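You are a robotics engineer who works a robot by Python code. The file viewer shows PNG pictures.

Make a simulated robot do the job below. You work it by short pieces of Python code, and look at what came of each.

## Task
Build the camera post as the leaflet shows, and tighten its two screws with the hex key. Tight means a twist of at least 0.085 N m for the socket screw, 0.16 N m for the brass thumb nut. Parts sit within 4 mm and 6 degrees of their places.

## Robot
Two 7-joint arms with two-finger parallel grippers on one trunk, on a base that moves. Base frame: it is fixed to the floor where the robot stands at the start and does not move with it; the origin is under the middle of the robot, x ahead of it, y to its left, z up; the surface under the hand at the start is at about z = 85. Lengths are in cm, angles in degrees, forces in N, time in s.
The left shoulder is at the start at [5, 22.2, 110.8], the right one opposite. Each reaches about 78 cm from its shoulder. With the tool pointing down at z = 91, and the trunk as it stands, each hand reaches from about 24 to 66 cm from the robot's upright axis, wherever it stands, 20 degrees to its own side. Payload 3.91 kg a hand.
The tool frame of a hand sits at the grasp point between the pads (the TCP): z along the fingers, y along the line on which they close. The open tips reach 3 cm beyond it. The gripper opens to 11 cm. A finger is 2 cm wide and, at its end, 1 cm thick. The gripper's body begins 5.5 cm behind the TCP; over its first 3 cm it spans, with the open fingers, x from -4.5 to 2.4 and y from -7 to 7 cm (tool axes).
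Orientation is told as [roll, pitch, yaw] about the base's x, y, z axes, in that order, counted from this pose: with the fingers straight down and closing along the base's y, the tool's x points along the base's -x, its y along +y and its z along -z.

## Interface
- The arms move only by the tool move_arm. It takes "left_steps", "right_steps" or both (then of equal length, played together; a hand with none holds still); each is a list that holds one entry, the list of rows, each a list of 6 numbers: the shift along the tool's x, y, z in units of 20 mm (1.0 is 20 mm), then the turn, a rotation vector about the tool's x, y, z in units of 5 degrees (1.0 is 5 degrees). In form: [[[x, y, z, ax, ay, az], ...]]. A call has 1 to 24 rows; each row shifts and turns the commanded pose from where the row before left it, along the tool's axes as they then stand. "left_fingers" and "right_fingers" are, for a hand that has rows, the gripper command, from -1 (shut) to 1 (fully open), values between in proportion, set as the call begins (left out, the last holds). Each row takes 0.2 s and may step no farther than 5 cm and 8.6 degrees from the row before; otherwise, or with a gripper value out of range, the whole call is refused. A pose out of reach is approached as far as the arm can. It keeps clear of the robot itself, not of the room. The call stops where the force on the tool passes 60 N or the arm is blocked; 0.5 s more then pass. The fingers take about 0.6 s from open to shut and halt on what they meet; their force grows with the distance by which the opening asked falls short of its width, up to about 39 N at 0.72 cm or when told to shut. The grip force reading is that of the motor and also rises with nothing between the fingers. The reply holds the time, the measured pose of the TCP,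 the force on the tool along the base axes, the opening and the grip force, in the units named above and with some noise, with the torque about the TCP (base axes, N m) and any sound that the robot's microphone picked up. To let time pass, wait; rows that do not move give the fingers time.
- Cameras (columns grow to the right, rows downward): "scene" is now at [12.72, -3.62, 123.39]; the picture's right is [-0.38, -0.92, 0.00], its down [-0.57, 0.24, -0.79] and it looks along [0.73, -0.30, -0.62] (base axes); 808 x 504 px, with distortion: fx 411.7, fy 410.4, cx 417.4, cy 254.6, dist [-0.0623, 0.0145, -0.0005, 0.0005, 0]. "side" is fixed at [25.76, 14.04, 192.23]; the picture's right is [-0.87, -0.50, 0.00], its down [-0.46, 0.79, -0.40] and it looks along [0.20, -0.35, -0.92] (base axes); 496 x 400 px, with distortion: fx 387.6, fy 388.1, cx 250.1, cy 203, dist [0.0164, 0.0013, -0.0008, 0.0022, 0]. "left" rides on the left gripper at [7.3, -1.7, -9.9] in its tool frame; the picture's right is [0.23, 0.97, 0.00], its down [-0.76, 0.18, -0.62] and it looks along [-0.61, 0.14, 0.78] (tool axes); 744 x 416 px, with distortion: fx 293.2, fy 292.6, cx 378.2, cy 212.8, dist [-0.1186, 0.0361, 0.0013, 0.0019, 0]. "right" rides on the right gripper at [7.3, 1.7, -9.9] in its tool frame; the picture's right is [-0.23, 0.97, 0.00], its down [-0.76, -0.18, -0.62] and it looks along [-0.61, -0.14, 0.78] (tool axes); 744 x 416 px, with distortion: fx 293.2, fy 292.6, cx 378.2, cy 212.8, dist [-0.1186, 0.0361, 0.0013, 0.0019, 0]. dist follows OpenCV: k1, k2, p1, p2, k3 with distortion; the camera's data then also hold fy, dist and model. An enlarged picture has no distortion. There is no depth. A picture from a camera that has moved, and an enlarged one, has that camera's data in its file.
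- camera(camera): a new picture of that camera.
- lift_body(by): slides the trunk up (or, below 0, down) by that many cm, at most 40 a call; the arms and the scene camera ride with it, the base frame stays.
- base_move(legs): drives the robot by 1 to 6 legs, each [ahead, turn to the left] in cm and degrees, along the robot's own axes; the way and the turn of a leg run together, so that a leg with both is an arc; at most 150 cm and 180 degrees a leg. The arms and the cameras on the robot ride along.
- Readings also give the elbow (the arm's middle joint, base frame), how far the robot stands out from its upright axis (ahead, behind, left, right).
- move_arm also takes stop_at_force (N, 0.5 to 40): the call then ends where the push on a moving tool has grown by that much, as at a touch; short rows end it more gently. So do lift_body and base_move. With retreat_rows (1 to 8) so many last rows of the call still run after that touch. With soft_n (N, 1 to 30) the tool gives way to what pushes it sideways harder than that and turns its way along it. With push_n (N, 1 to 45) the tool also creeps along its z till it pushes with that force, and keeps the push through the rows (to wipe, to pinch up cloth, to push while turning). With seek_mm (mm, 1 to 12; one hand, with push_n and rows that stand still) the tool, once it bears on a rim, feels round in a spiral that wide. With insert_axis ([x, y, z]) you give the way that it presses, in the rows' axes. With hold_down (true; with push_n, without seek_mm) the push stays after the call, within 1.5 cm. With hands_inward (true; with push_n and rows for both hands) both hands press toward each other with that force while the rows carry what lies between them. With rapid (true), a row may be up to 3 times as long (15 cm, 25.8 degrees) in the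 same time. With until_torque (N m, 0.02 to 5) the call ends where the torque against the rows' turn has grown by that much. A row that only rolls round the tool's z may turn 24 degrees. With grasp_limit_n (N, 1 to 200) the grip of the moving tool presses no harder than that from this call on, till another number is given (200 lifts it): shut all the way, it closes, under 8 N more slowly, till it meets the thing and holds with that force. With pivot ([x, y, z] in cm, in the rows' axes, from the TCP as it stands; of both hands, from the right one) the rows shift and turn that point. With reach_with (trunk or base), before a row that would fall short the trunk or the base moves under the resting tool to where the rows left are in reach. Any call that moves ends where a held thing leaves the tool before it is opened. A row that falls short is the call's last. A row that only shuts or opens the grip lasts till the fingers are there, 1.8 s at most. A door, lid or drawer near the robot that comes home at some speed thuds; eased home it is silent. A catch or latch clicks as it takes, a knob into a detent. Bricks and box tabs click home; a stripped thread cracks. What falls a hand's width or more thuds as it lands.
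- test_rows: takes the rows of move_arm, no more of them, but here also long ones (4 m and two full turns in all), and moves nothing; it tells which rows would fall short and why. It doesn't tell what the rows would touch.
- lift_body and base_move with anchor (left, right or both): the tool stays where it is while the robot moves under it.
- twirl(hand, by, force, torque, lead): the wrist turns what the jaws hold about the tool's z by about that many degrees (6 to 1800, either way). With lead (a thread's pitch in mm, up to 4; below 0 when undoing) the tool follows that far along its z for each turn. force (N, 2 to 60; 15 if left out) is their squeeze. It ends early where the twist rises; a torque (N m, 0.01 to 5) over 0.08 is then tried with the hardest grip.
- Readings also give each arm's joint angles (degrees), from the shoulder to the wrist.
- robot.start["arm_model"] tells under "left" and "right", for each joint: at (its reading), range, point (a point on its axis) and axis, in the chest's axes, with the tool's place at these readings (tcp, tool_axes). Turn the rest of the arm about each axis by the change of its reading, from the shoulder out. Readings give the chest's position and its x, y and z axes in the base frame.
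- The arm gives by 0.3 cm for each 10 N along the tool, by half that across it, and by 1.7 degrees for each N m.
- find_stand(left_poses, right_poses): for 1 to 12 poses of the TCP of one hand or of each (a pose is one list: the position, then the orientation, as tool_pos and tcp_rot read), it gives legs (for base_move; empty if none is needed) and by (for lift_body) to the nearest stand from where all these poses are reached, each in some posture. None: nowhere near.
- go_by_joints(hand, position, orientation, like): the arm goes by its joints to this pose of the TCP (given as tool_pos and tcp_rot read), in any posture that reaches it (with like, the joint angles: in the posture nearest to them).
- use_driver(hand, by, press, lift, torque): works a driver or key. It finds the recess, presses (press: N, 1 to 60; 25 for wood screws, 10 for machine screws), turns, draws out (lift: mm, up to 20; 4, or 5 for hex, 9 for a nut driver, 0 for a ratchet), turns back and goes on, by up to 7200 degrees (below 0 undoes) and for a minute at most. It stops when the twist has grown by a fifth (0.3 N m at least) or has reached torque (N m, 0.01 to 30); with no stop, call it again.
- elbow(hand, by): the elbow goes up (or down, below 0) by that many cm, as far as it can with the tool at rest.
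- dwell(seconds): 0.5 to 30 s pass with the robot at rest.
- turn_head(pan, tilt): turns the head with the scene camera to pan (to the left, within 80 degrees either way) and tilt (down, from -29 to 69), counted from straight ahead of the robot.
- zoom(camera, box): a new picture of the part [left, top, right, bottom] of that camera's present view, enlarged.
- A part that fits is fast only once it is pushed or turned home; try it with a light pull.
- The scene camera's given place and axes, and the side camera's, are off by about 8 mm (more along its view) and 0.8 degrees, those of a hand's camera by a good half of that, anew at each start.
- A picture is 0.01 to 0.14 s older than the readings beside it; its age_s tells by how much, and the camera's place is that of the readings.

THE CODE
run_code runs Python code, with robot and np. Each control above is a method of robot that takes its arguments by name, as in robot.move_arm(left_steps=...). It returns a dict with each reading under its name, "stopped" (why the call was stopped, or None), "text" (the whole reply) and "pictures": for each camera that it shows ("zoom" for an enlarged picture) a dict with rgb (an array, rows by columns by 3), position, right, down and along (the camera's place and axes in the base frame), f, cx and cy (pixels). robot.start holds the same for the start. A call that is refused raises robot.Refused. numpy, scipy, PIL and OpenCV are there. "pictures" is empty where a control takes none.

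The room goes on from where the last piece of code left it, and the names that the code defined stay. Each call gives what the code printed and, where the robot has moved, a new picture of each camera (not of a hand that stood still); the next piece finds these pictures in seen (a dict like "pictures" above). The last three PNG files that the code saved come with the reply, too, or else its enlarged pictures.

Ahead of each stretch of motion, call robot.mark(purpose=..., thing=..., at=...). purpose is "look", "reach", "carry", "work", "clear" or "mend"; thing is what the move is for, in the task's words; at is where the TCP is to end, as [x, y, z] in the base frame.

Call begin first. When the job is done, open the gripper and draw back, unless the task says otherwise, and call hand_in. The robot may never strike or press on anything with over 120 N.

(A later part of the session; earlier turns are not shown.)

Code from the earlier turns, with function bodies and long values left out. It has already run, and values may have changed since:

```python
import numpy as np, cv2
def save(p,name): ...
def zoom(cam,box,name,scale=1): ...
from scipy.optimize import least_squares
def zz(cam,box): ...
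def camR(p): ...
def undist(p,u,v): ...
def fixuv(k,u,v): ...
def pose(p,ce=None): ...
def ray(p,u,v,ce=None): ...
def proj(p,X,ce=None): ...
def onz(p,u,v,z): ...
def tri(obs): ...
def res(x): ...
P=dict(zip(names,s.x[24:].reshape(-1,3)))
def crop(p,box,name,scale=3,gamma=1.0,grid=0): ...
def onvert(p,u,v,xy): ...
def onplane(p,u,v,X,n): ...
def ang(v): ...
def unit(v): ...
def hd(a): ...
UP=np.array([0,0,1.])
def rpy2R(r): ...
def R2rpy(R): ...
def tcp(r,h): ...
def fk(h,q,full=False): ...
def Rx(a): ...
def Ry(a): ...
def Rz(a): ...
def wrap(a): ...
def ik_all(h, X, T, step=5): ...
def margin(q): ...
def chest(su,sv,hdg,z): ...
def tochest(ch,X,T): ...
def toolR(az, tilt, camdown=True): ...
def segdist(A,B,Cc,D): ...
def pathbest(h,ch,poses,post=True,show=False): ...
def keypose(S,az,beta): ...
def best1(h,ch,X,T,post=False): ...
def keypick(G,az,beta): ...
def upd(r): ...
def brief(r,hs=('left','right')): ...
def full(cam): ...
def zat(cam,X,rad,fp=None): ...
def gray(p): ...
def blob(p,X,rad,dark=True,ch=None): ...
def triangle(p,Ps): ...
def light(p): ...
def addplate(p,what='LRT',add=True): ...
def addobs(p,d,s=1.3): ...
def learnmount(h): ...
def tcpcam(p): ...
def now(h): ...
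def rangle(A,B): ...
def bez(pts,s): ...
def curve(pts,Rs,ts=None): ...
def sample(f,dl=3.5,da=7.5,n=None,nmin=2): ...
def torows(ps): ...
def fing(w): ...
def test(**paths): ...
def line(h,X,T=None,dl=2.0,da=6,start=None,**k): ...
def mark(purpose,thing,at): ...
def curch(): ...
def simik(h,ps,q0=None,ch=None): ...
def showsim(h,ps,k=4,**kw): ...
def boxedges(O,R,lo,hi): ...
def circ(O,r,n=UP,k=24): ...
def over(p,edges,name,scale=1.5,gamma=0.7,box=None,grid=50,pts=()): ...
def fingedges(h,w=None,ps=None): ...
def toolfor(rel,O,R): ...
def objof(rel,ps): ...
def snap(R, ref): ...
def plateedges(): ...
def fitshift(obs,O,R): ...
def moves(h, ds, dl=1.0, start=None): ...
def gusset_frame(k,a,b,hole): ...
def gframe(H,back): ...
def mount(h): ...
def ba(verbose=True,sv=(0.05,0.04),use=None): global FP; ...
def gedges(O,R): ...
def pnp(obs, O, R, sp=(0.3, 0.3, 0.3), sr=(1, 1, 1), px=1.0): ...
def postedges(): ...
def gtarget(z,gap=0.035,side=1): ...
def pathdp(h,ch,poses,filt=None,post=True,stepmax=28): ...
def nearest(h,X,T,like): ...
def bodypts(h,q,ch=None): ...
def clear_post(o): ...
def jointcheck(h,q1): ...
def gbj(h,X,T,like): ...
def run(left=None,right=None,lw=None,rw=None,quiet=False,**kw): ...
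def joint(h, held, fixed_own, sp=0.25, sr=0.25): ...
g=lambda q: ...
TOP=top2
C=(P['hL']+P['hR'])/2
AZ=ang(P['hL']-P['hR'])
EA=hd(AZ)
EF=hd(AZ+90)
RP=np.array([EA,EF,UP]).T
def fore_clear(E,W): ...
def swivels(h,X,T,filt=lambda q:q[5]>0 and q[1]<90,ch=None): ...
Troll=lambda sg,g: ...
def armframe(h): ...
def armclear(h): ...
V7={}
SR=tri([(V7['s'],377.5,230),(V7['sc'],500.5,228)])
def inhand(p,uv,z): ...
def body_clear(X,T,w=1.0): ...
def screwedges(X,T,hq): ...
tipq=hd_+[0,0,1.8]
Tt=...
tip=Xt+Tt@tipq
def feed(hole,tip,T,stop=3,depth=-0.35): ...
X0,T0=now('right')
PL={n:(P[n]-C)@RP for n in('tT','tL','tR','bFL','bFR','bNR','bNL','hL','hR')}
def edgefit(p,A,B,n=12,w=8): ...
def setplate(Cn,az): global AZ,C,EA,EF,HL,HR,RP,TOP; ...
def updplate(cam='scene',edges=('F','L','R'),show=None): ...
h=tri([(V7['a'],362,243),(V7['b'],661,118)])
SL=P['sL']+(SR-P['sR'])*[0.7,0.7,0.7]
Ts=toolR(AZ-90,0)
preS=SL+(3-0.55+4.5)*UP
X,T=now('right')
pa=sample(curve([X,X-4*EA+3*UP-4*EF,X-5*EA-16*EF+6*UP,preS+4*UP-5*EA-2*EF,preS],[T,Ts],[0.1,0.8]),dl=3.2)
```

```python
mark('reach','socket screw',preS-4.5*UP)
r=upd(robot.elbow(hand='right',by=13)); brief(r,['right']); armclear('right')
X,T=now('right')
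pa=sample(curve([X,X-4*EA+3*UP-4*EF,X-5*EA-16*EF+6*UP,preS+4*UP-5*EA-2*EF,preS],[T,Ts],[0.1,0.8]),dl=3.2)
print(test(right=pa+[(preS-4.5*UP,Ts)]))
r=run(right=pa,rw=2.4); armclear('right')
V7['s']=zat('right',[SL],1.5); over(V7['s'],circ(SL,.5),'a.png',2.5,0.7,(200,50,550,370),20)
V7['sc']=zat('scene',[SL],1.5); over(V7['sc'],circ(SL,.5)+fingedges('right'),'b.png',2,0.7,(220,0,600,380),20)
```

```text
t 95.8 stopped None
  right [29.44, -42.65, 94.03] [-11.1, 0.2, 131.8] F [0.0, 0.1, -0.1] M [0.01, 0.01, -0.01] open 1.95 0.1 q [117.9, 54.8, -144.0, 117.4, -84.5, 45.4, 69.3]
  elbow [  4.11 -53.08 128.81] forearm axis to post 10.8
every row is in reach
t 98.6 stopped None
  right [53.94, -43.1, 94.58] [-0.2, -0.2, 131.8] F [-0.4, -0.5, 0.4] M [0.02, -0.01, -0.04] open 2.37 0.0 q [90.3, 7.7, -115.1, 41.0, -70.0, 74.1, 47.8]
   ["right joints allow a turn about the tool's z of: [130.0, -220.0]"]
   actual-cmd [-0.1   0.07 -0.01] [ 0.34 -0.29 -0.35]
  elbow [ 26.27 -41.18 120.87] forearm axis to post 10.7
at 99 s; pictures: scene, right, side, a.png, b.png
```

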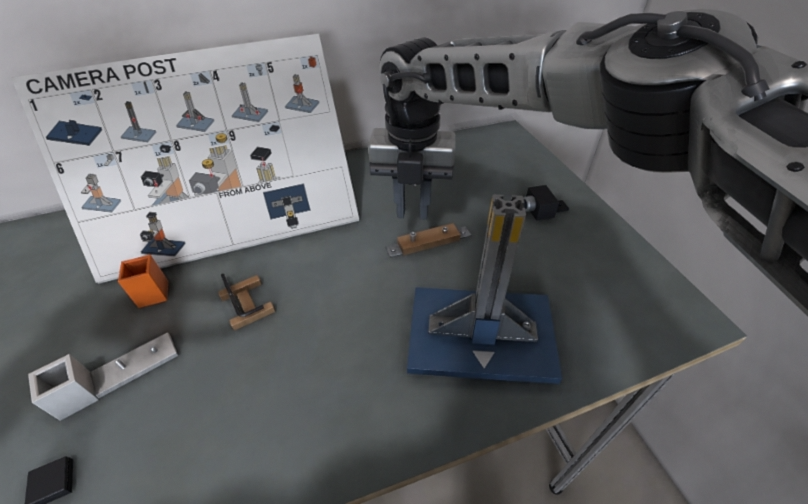

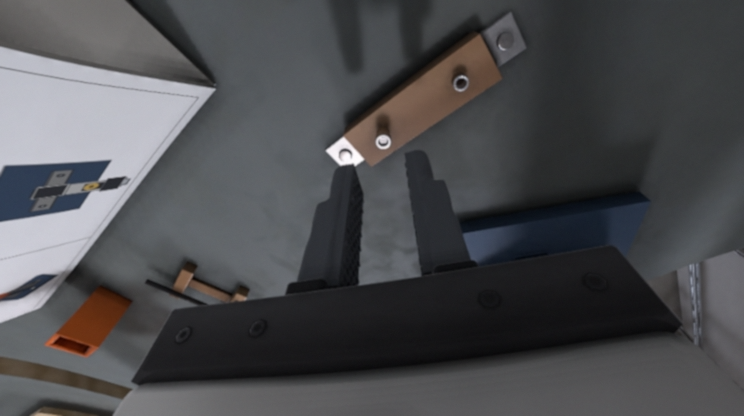

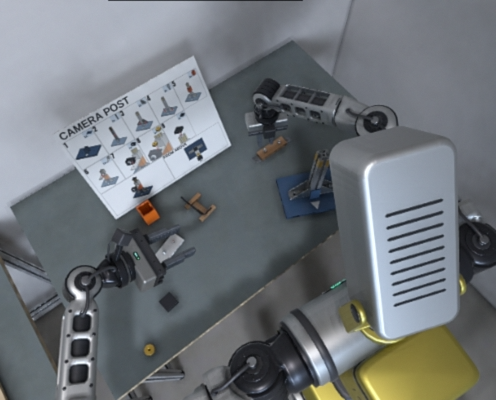

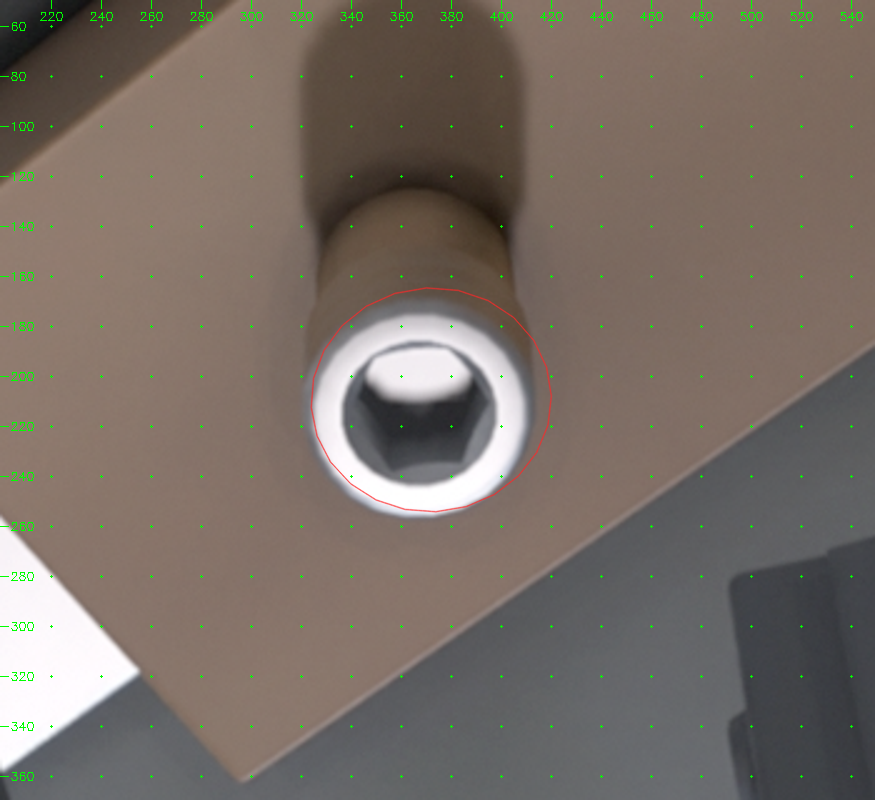

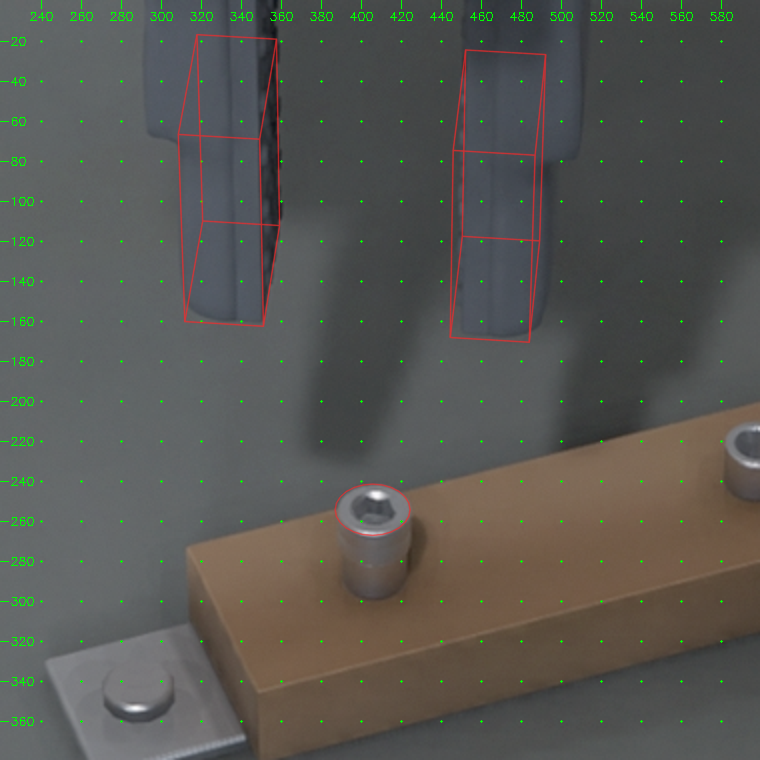

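```python
Xt,Tt=joint('right',[(V7['sc'],(-0.96,1.245,3.02),(450,165.5))],[(V7['s'],SL,(367.5,215))],sr=0.1)
X,T=now('right'); d=SL+(3-0.5)*UP-Xt; print(d@RP)
r=run(right=sample(curve([X,X+d],[T,Ts]),dl=1.5),rw=1.9); armclear('right')
X,T=now('right'); V7['s2']=zat('right',[SL],1.5); V7['sc2']=zat('scene',[SL],1.5)
over(V7['s2'],circ(X+T@[0,0,2.46],.5),'a.png',1.6,0.6,(150,0,600,417),20); over(V7['sc2'],fingedges('right'),'b.png',2.5,0.6,(250,100,560,400),20)
```

```text
tool error [-0.06 -0.06  0.04] [-0.   -0.01  0.  ] res [-0.2 -0.  -0.1  0. ]
[-0.02  0.12 -4.48]
t 99.9 stopped None
  right [53.98, -43.12, 90.02] [0.2, 0.3, 132.3] F [-0.5, 0.2, -0.7] M [-0.01, 0.03, 0.01] open 1.86 0.1 q [85.0, 5.7, -116.0, 37.0, -71.6, 70.3, 46.2]
   ["right joints allow a turn about the tool's z of: [130.0, -220.0]"]
   actual-cmd [-0.02  0.01 -0.03] [ 0.12 -0.09  0.07]
  elbow [ 26.68 -40.24 118.09] forearm axis to post 7.3
at 100 s; pictures: scene, right, side, a.png, b.png
```

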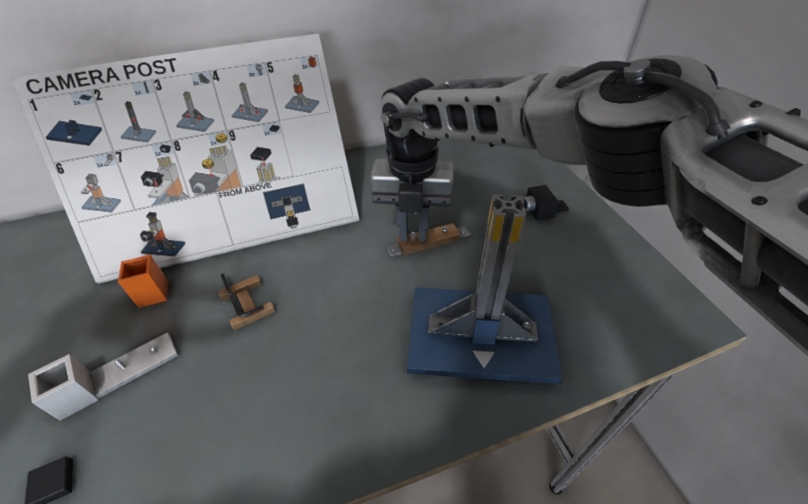

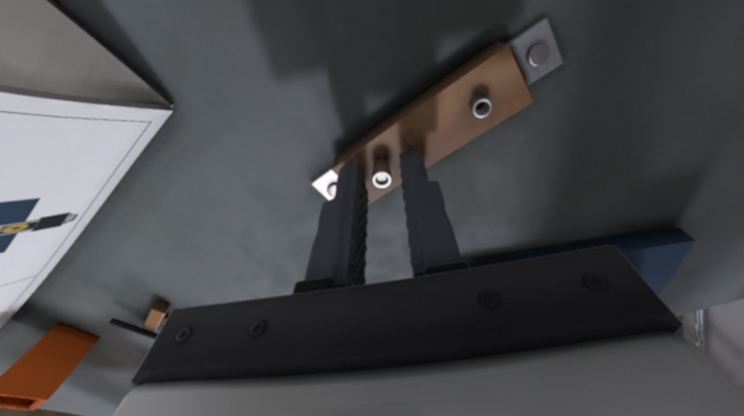

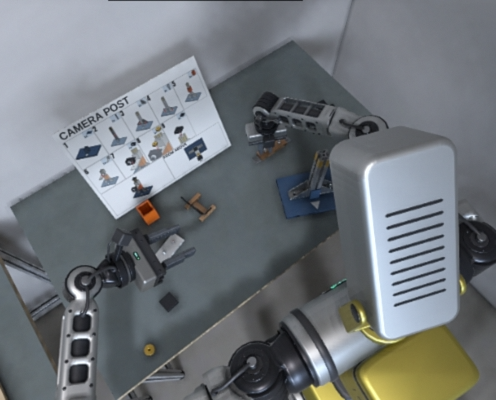

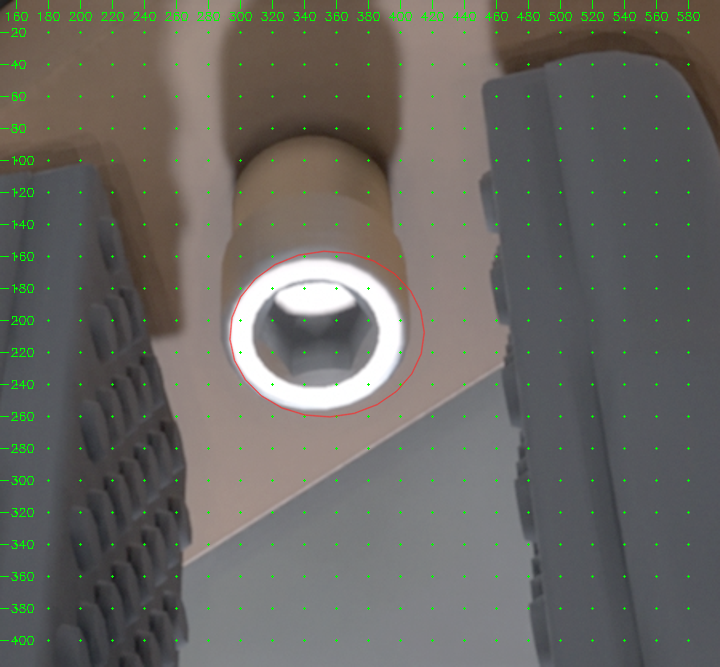

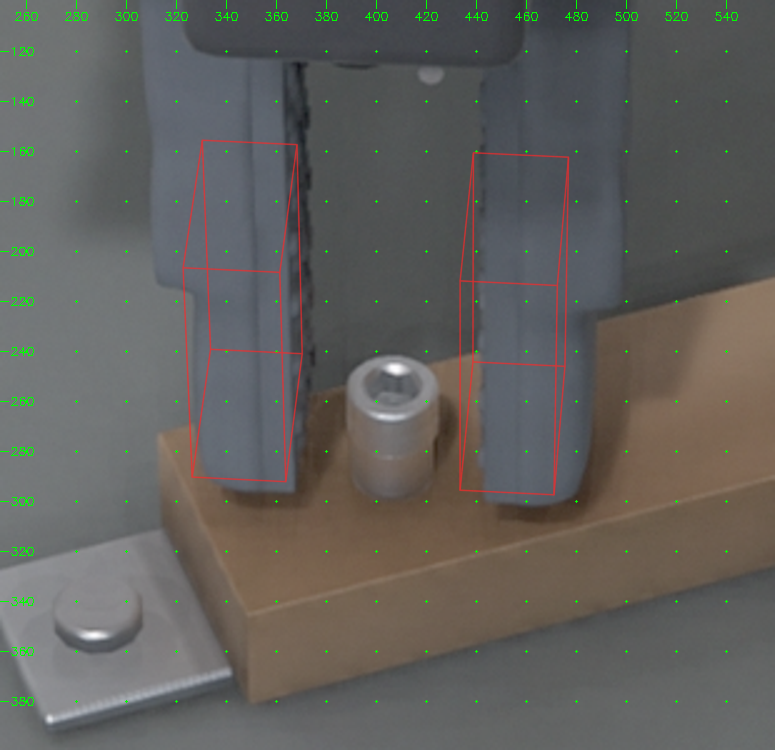

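```python
r=run(right=torows(moves('right',[0.1*UP+0.05*EA]))+[[0]*6]*3,rw=0,grasp_limit_n=20,quiet=True)
mark('carry','socket screw',HL+4.3*UP)
r=run(right=moves('right',[[0,0,2.0]],dl=0.7),stop_at_force=6)
X,T=now('right')
V7['h']=zat('right',[X+3*T[:,2]],1.5); over(V7['h'],[],'a.png',2,0.6,(150,0,600,417),20)
V7['hs']=zat('scene',[X+3*T[:,2]],1.5); over(V7['hs'],[],'b.png',3,0.6,(280,130,520,380),20)
Tl=Troll(1,10); hov=HL+0.5*UP-1.9*Tl[:,2]-Tl@tipq
pa=sample(curve([X,X+5*UP+2*EF,hov+6*EA-5*EF+4*UP,hov+3*EA+2*UP,hov],[T,Tl],[0.1,0.8]),dl=2.6)
pe=pa+[(hov+2.6*Tl[:,2],Tl)]; print(len(pa),test(right=pe))
for (q,e,E),ps in zip(simik('right',pe),pe): print(np.round(q).astype(int),'body %.1f'%body_clear(*ps),'fore %.1f'%fore_clear(E,ps[0]-19*ps[1][:,2]),'elbow %.0f'%E[2],np.round((ps[0]+ps[1]@tipq-C)@RP,1))
```

```text
t 102.1 stopped None
  right [53.89, -43.05, 92.02] [0.3, 0.3, 132.3] F [0.0, 0.4, 1.2] M [0.01, 0.02, 0.02] open 0.9 23.2 q [87.8, 7.1, -115.7, 40.5, -71.5, 71.7, 47.9]
   ["right joints allow a turn about the tool's z of: [130.0, -220.0]"]
   actual-cmd [-0.11  0.3  -0.04] [ 0.12 -0.13  0.04]
10 every row is in reach
[  88    7 -116   41  -72   72   48] body 12.2 fore 9.0 elbow 120 [ 10.8 -16.1   1.5]
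[  90    9 -116   45  -72   72   51] body 11.8 fore 9.8 elbow 121 [ 10.8 -15.6   2.5]
[  93   11 -117   54  -72   72   57] body 10.5 fore 11.0 elbow 122 [ 10.9 -13.7   4.1]
[  96   13 -118   63  -73   73   63] body 8.7 fore 11.4 elbow 124 [ 10.9 -11.3   5. ]
[  98   14 -118   70  -74   73   69] body 6.8 fore 11.5 elbow 125 [10.8 -8.8  5.3]
[ 100   14 -119   77  -75   72   74] body 5.1 fore 11.3 elbow 126 [10.4 -6.2  5.3]
[ 101   15 -121   83  -76   72   79] body 4.2 fore 10.8 elbow 126 [ 9.7 -3.8  4.9]
[ 102   16 -122   88  -77   72   84] body 3.3 fore 10.1 elbow 127 [ 8.5 -1.6  4.2]
[ 102   18 -123   94  -80   70   87] body 1.7 fore 8.6 elbow 126 [ 6.8 -0.2  3. ]
[ 101   20 -123   95  -82   70   88] body 0.7 fore 7.6 elbow 126 [5.8 0.  2.4]
[  97   20 -124   94  -85   68   88] body 0.3 fore 5.4 elbow 124 [ 5.4  0.  -0.2]
at 102 s; pictures: scene, right, side, a.png, b.png
```

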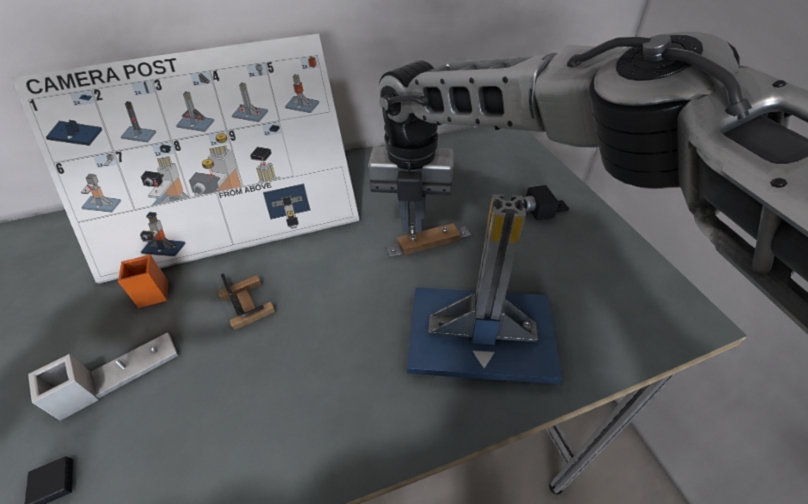

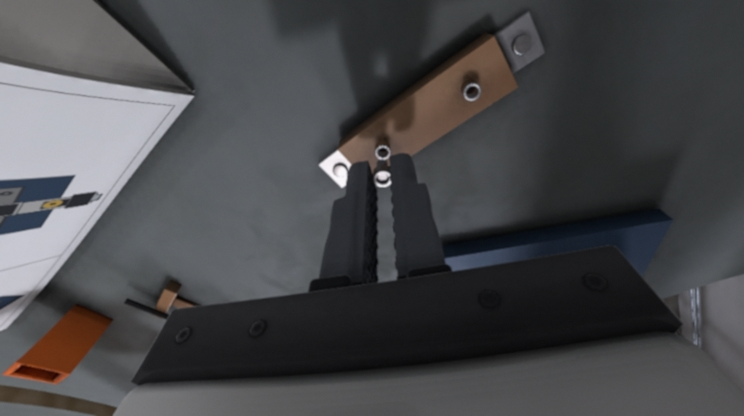

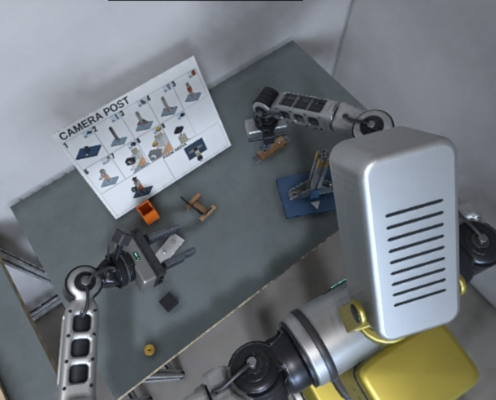

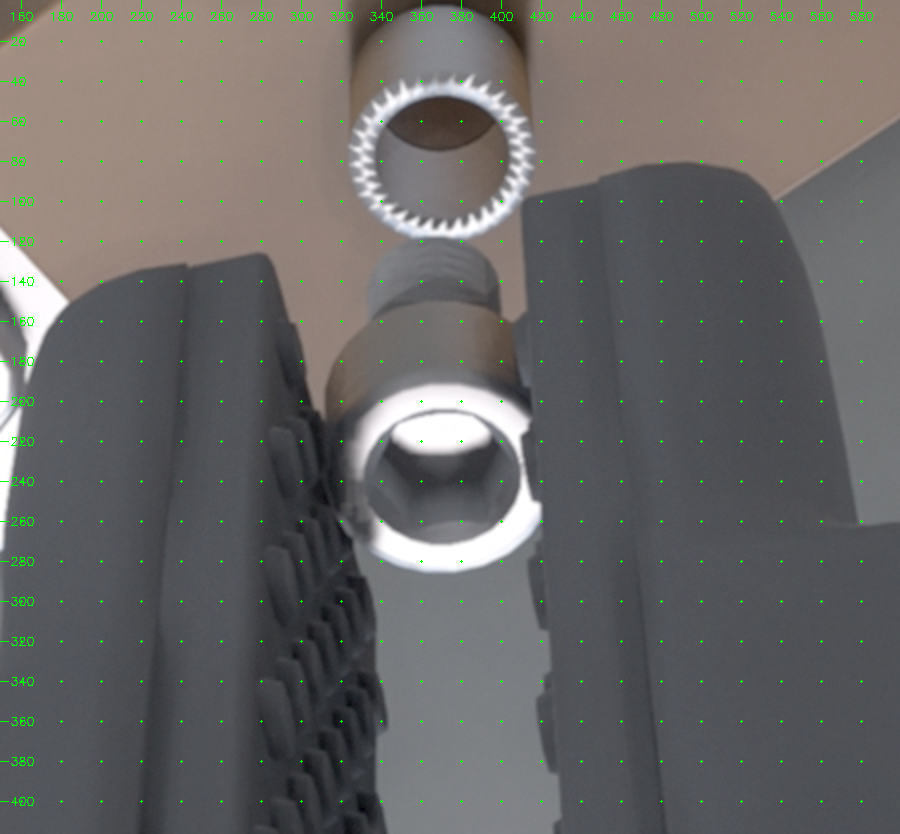

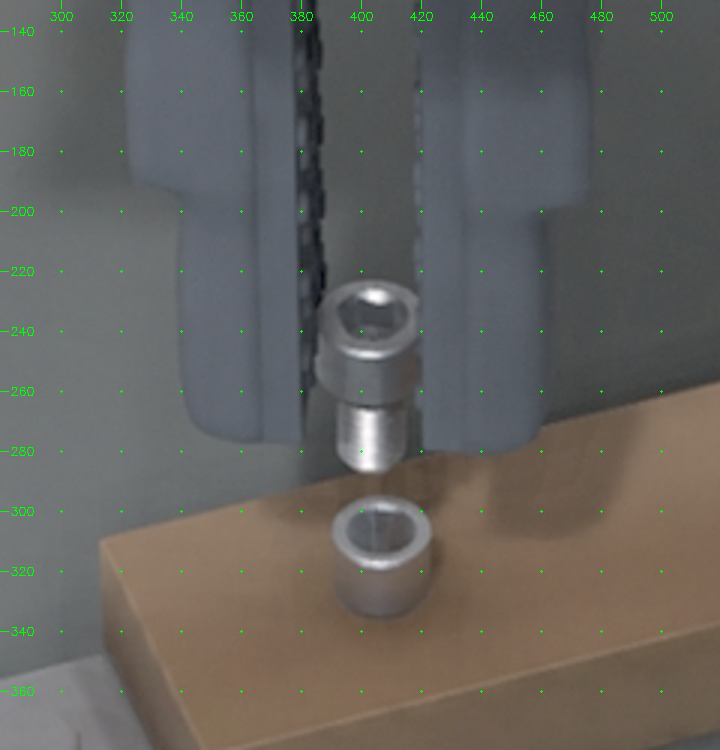

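```python
hd_=inhand(V7['h'],(371,237.5),2.41); tipq=hd_+[0,0,1.8]; print(hd_)
Tl=Troll(1,11); hov=HL+0.5*UP-1.9*Tl[:,2]-Tl@tipq
pa=sample(curve([X,X+5*UP+2*EF,hov+6*EA-5*EF+4*UP,hov+3*EA+2*UP,hov],[T,Tl],[0.1,0.8]),dl=2.4)
r=run(right=pa); armclear('right')
X,T=now('right'); tip=X+T@tipq; print((tip-HL)@RP)
E=screwedges(X,T,hd_)+circ(HL+.5*UP,.37)
V7['a']=zat('right',[tip,HL],1.5); over(V7['a'],E,'a.png',2,0.5,(150,0,600,417),20)
V7['b']=zat('scene',[tip,HL],1.5); over(V7['b'],E,'b.png',4,0.5,(290,130,520,340),20)
V7['c']=zat('left',[tip,HL],1.5); over(V7['c'],E,'c.png',4,0.5,(260,100,480,300),20)
```

```text
[0.11 0.01 2.41]
t 104.5 stopped None
  right [40.06, -33.57, 92.98] [10.9, 0.0, 132.1] F [-0.5, 0.9, -0.5] M [-0.01, 0.0, -0.01] open 0.9 23.3 q [102.4, 17.8, -125.7, 94.6, -79.7, 68.9, 87.4]
   ["right joints allow a turn about the tool's z of: [90.0, -260.0]"]
   actual-cmd [-0.12  0.15  0.15] [ 0.01 -0.17  0.16]
  elbow [ 22.39 -45.11 126.65] forearm axis to post 8.0
[ 0.37 -0.16  2.53]
at 104 s; pictures: scene, right, side, a.png, b.png, c.png
```

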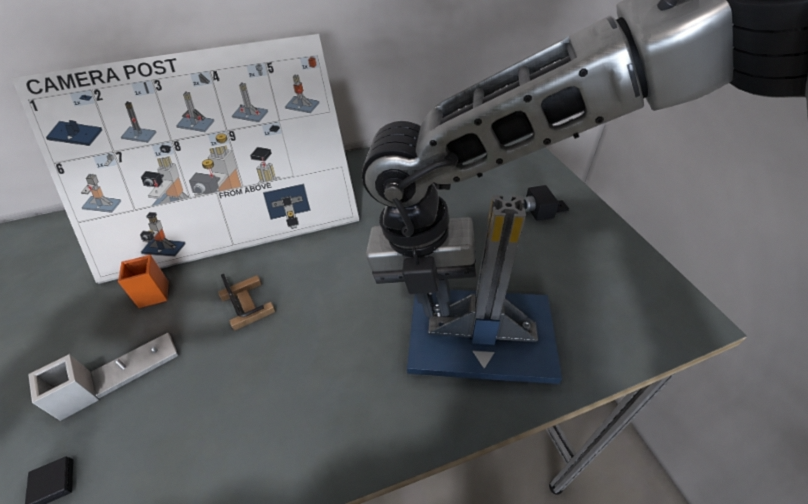

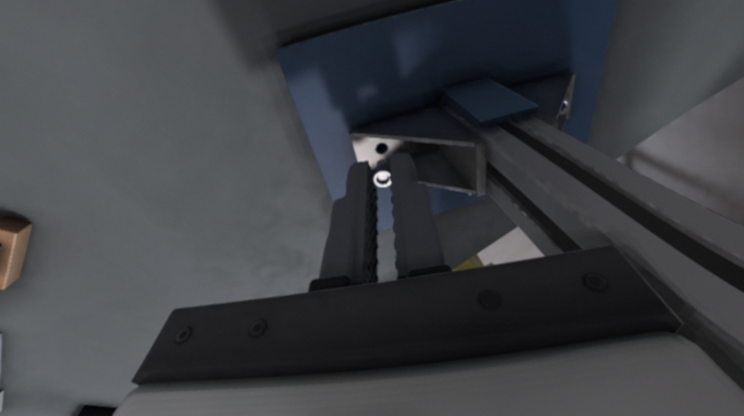

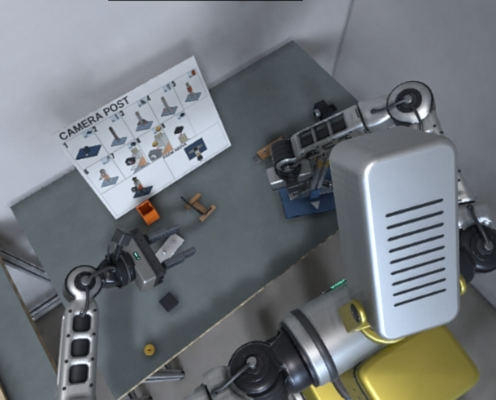

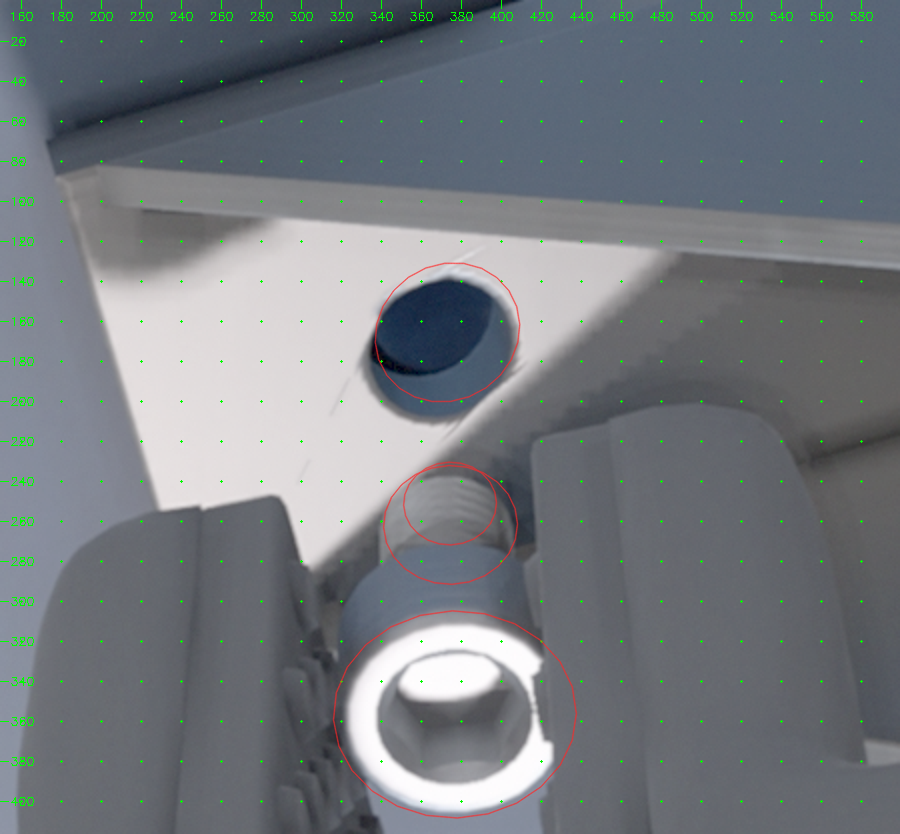

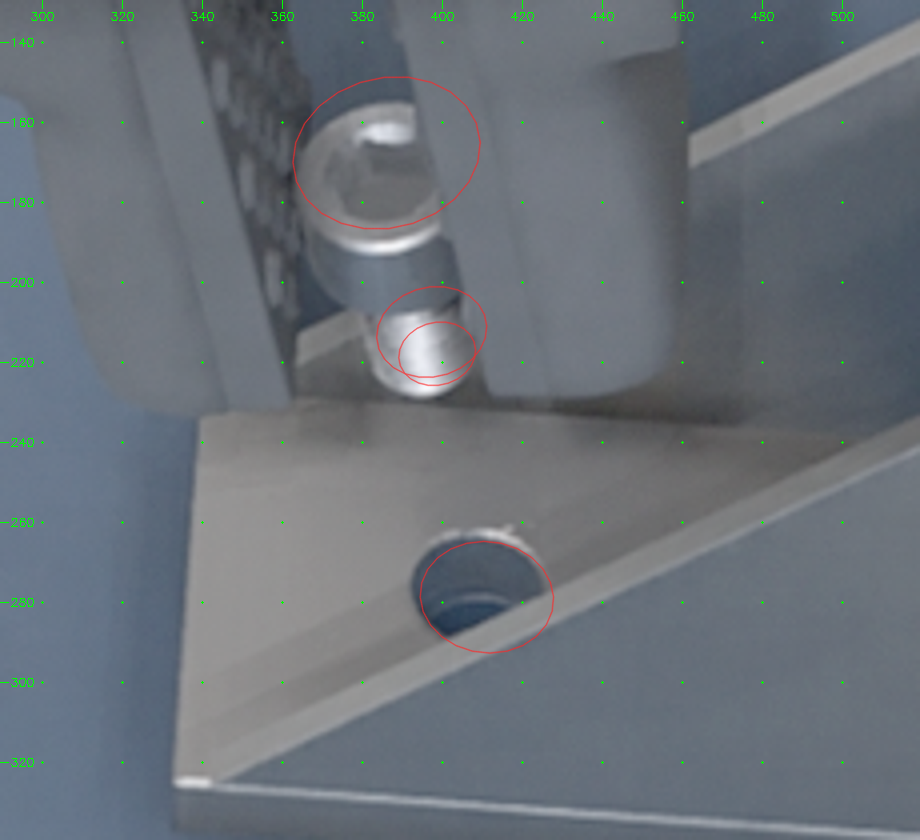

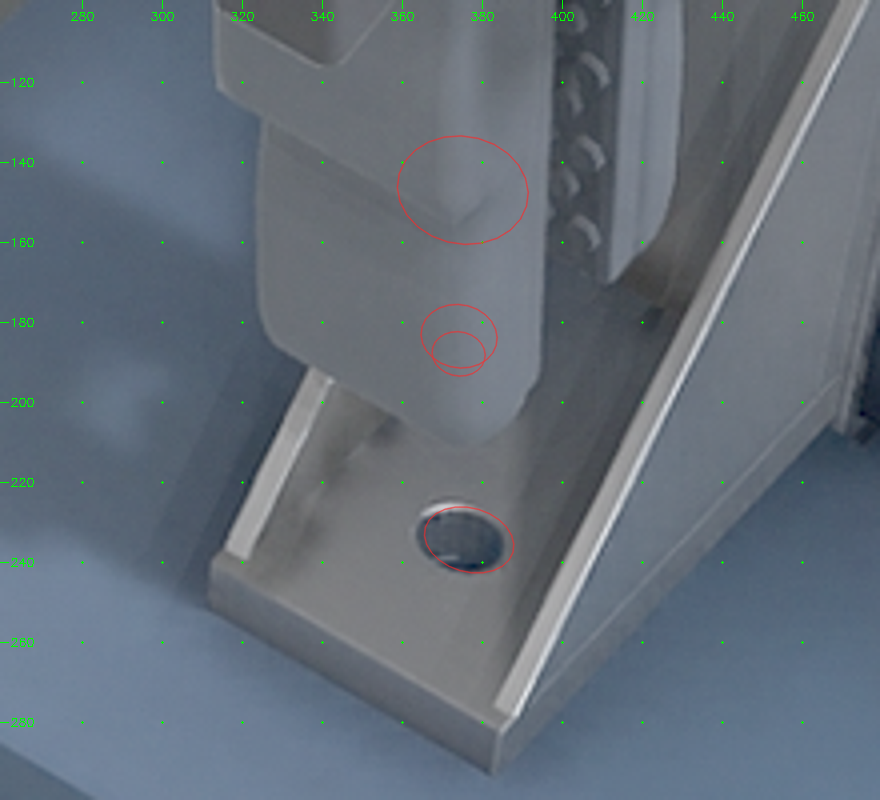

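```python
GH=HL+RP@[0.05,-0.06,0]
Xt,Tt=joint('right',[(V7['b'],hd_,(384.8,173)),(V7['b'],tipq,(396,221))],[(V7['a'],GH+0.5*UP,(369.5,174))],sr=0.15)
tip=Xt+Tt@tipq; print('tip',(tip-HL)@RP)
X0,T0=now('right')
r=feed(HL+RP@[0.03,-0.05,0],tip,Tt,depth=-0.2); armclear('right')
X,T=now('right'); print('tip now',(tip+X-X0-HL)@RP)
V7['a']=zat('right',[HL+UP],1.5); over(V7['a'],[],'a.png',2,0.5,(150,0,600,417),20)
V7['b']=zat('scene',[HL+UP],1.5); over(V7['b'],circ(HL+.5*UP,.37),'b.png',3,0.5,(250,100,560,400),20)
```

```text
tool error [ 0.01 -0.03 -0.2 ] [-0.03  0.09  0.01] res [ 0.6 -1.1  2.2  0.9  1.8 -0.5]
tip [ 0.37 -0.19  2.33]
t 107.2 stopped stopped in row 11 (right hand): the force on the tool changed by as much as was asked; the commanded pose now lies on the row's line, as far along as the tool got
  right [39.44, -33.87, 90.76] [11.4, -0.1, 132.0] F [-2.0, -1.5, -0.8] M [0.01, 0.0, -0.03] open 0.91 17.7 q [99.7, 17.3, -127.2, 93.6, -81.8, 67.1, 88.0]
   ["right joints allow a turn about the tool's z of: [90.0, -260.0]", "stopped in row 11 (right hand): the force on the tool changed by as much as was asked; the commanded pose now lies on the row's line, as far along as the tool got"]
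  elbow [ 22.72 -45.08 125.26] forearm axis to post 6.0
tip now [-0.19 -0.07 -0.2 ]
at 107 s; pictures: scene, right, side, a.png, b.png
```

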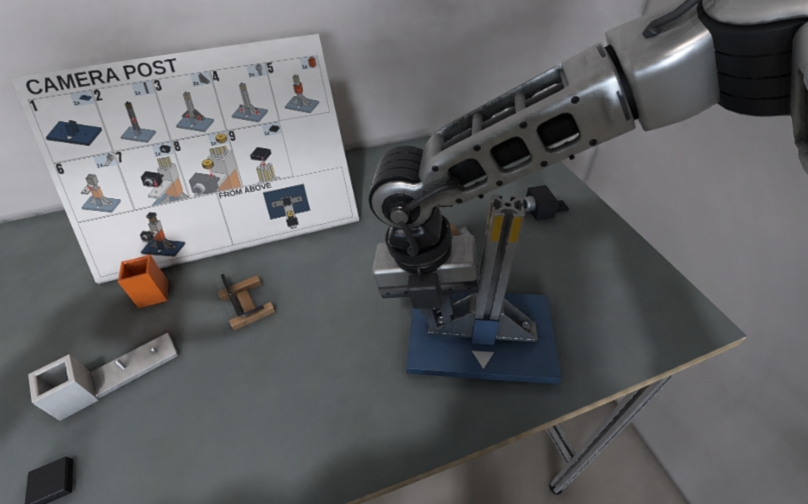

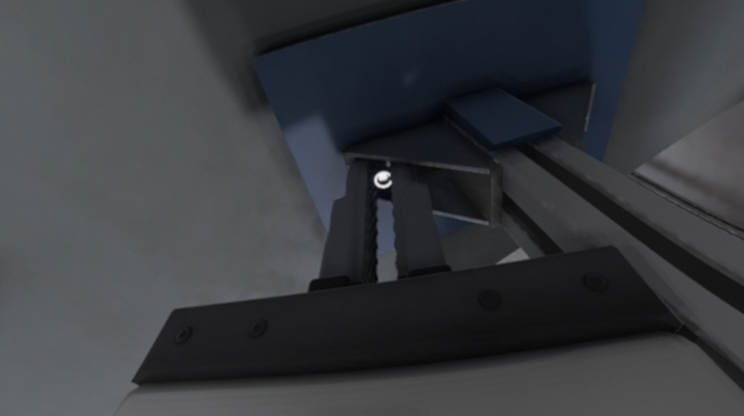

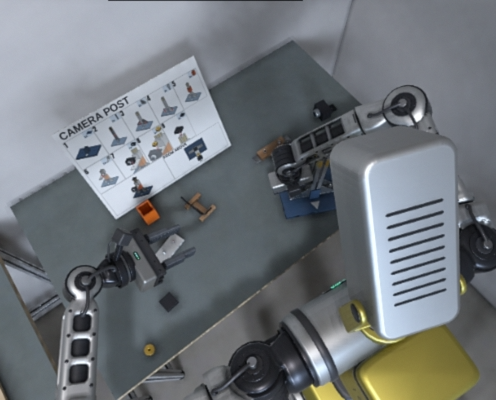

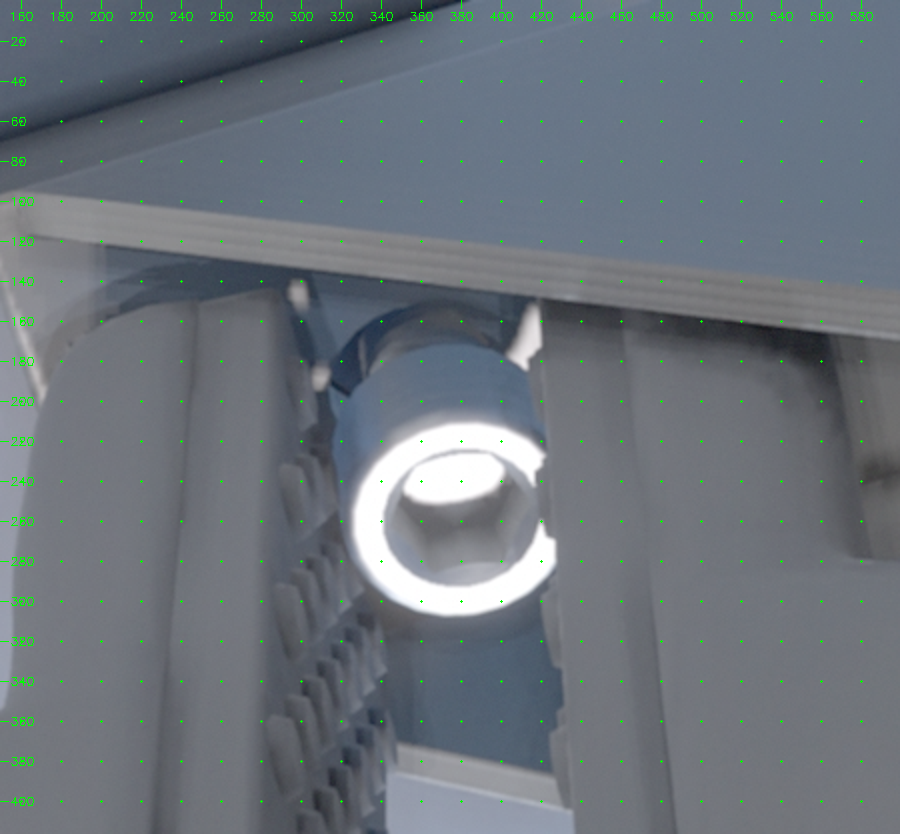

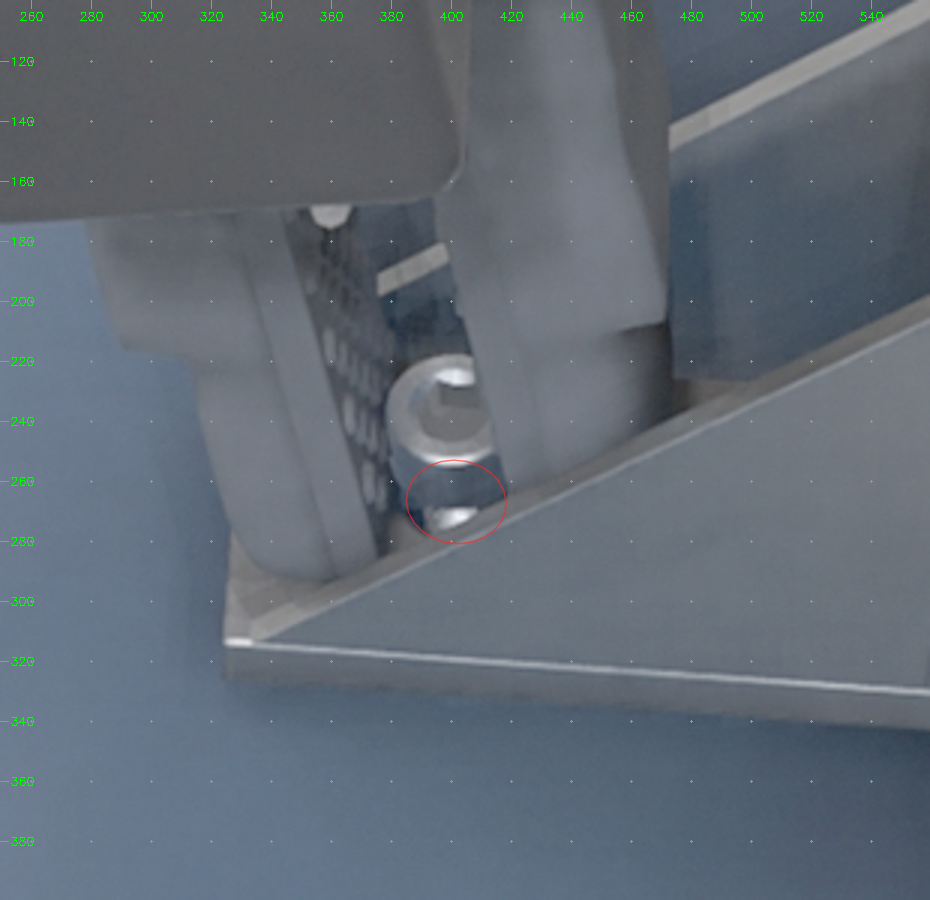

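```python
X,T=now('right'); mark('clear','socket screw',X-3.5*T[:,2])
r=run(right=[[0]*6]*3,rw=2.0,quiet=True)
r=run(right=moves('right',[-3.5*T[:,2]+0.5*EA],dl=1.2)); armclear('right')
updplate(edges=('F','R'))
V8={}
V8['a']=zat('right',[HL+UP],1.5); over(V8['a'],circ(HL+1.66*UP,.5),'a.png',2.5,0.5,(220,70,520,350),20)
V8['sL']=zat('scene',[HL+UP],1.5); V8['sR']=zat('scene',[HR+UP],1.5); V8['lL']=zat('left',[HL+UP],1.5)
V8['kl']=zat('left',[P['keyL'],P['keyS'],P['keyS']+[0,4,0]],2.0); over(V8['kl'],[],'b.png',1.6,0.6,grid=20)
V8['ks']=zat('scene',[P['keyL'],P['keyS'],P['keyS']+[0,4,0]],2.0); over(V8['ks'],[],'c.png',2.0,0.55,(180,60,680,480),20)
```

```text
t 109.4 stopped None
  right [40.58, -32.93, 93.94] [11.0, 0.1, 132.0] F [0.5, 0.5, -0.5] M [0.02, -0.02, 0.05] open 1.99 0.0 q [102.9, 17.1, -124.2, 94.0, -78.6, 70.4, 87.3]
   ["right joints allow a turn about the tool's z of: [90.0, -260.0]"]
   actual-cmd [ 0.06 -0.    0.06] [ 0.13 -0.57  0.09]
  elbow [ 22.63 -44.81 126.97] forearm axis to post 9.1
plate shift [ 0.05  0.   -0.18] tri res [ 0.14 -0.44  0.07 -0.21 -0.01  0.14] edge med 0.6805639919256012
at 109 s; pictures: scene, right, side, a.png, b.png, c.png
```

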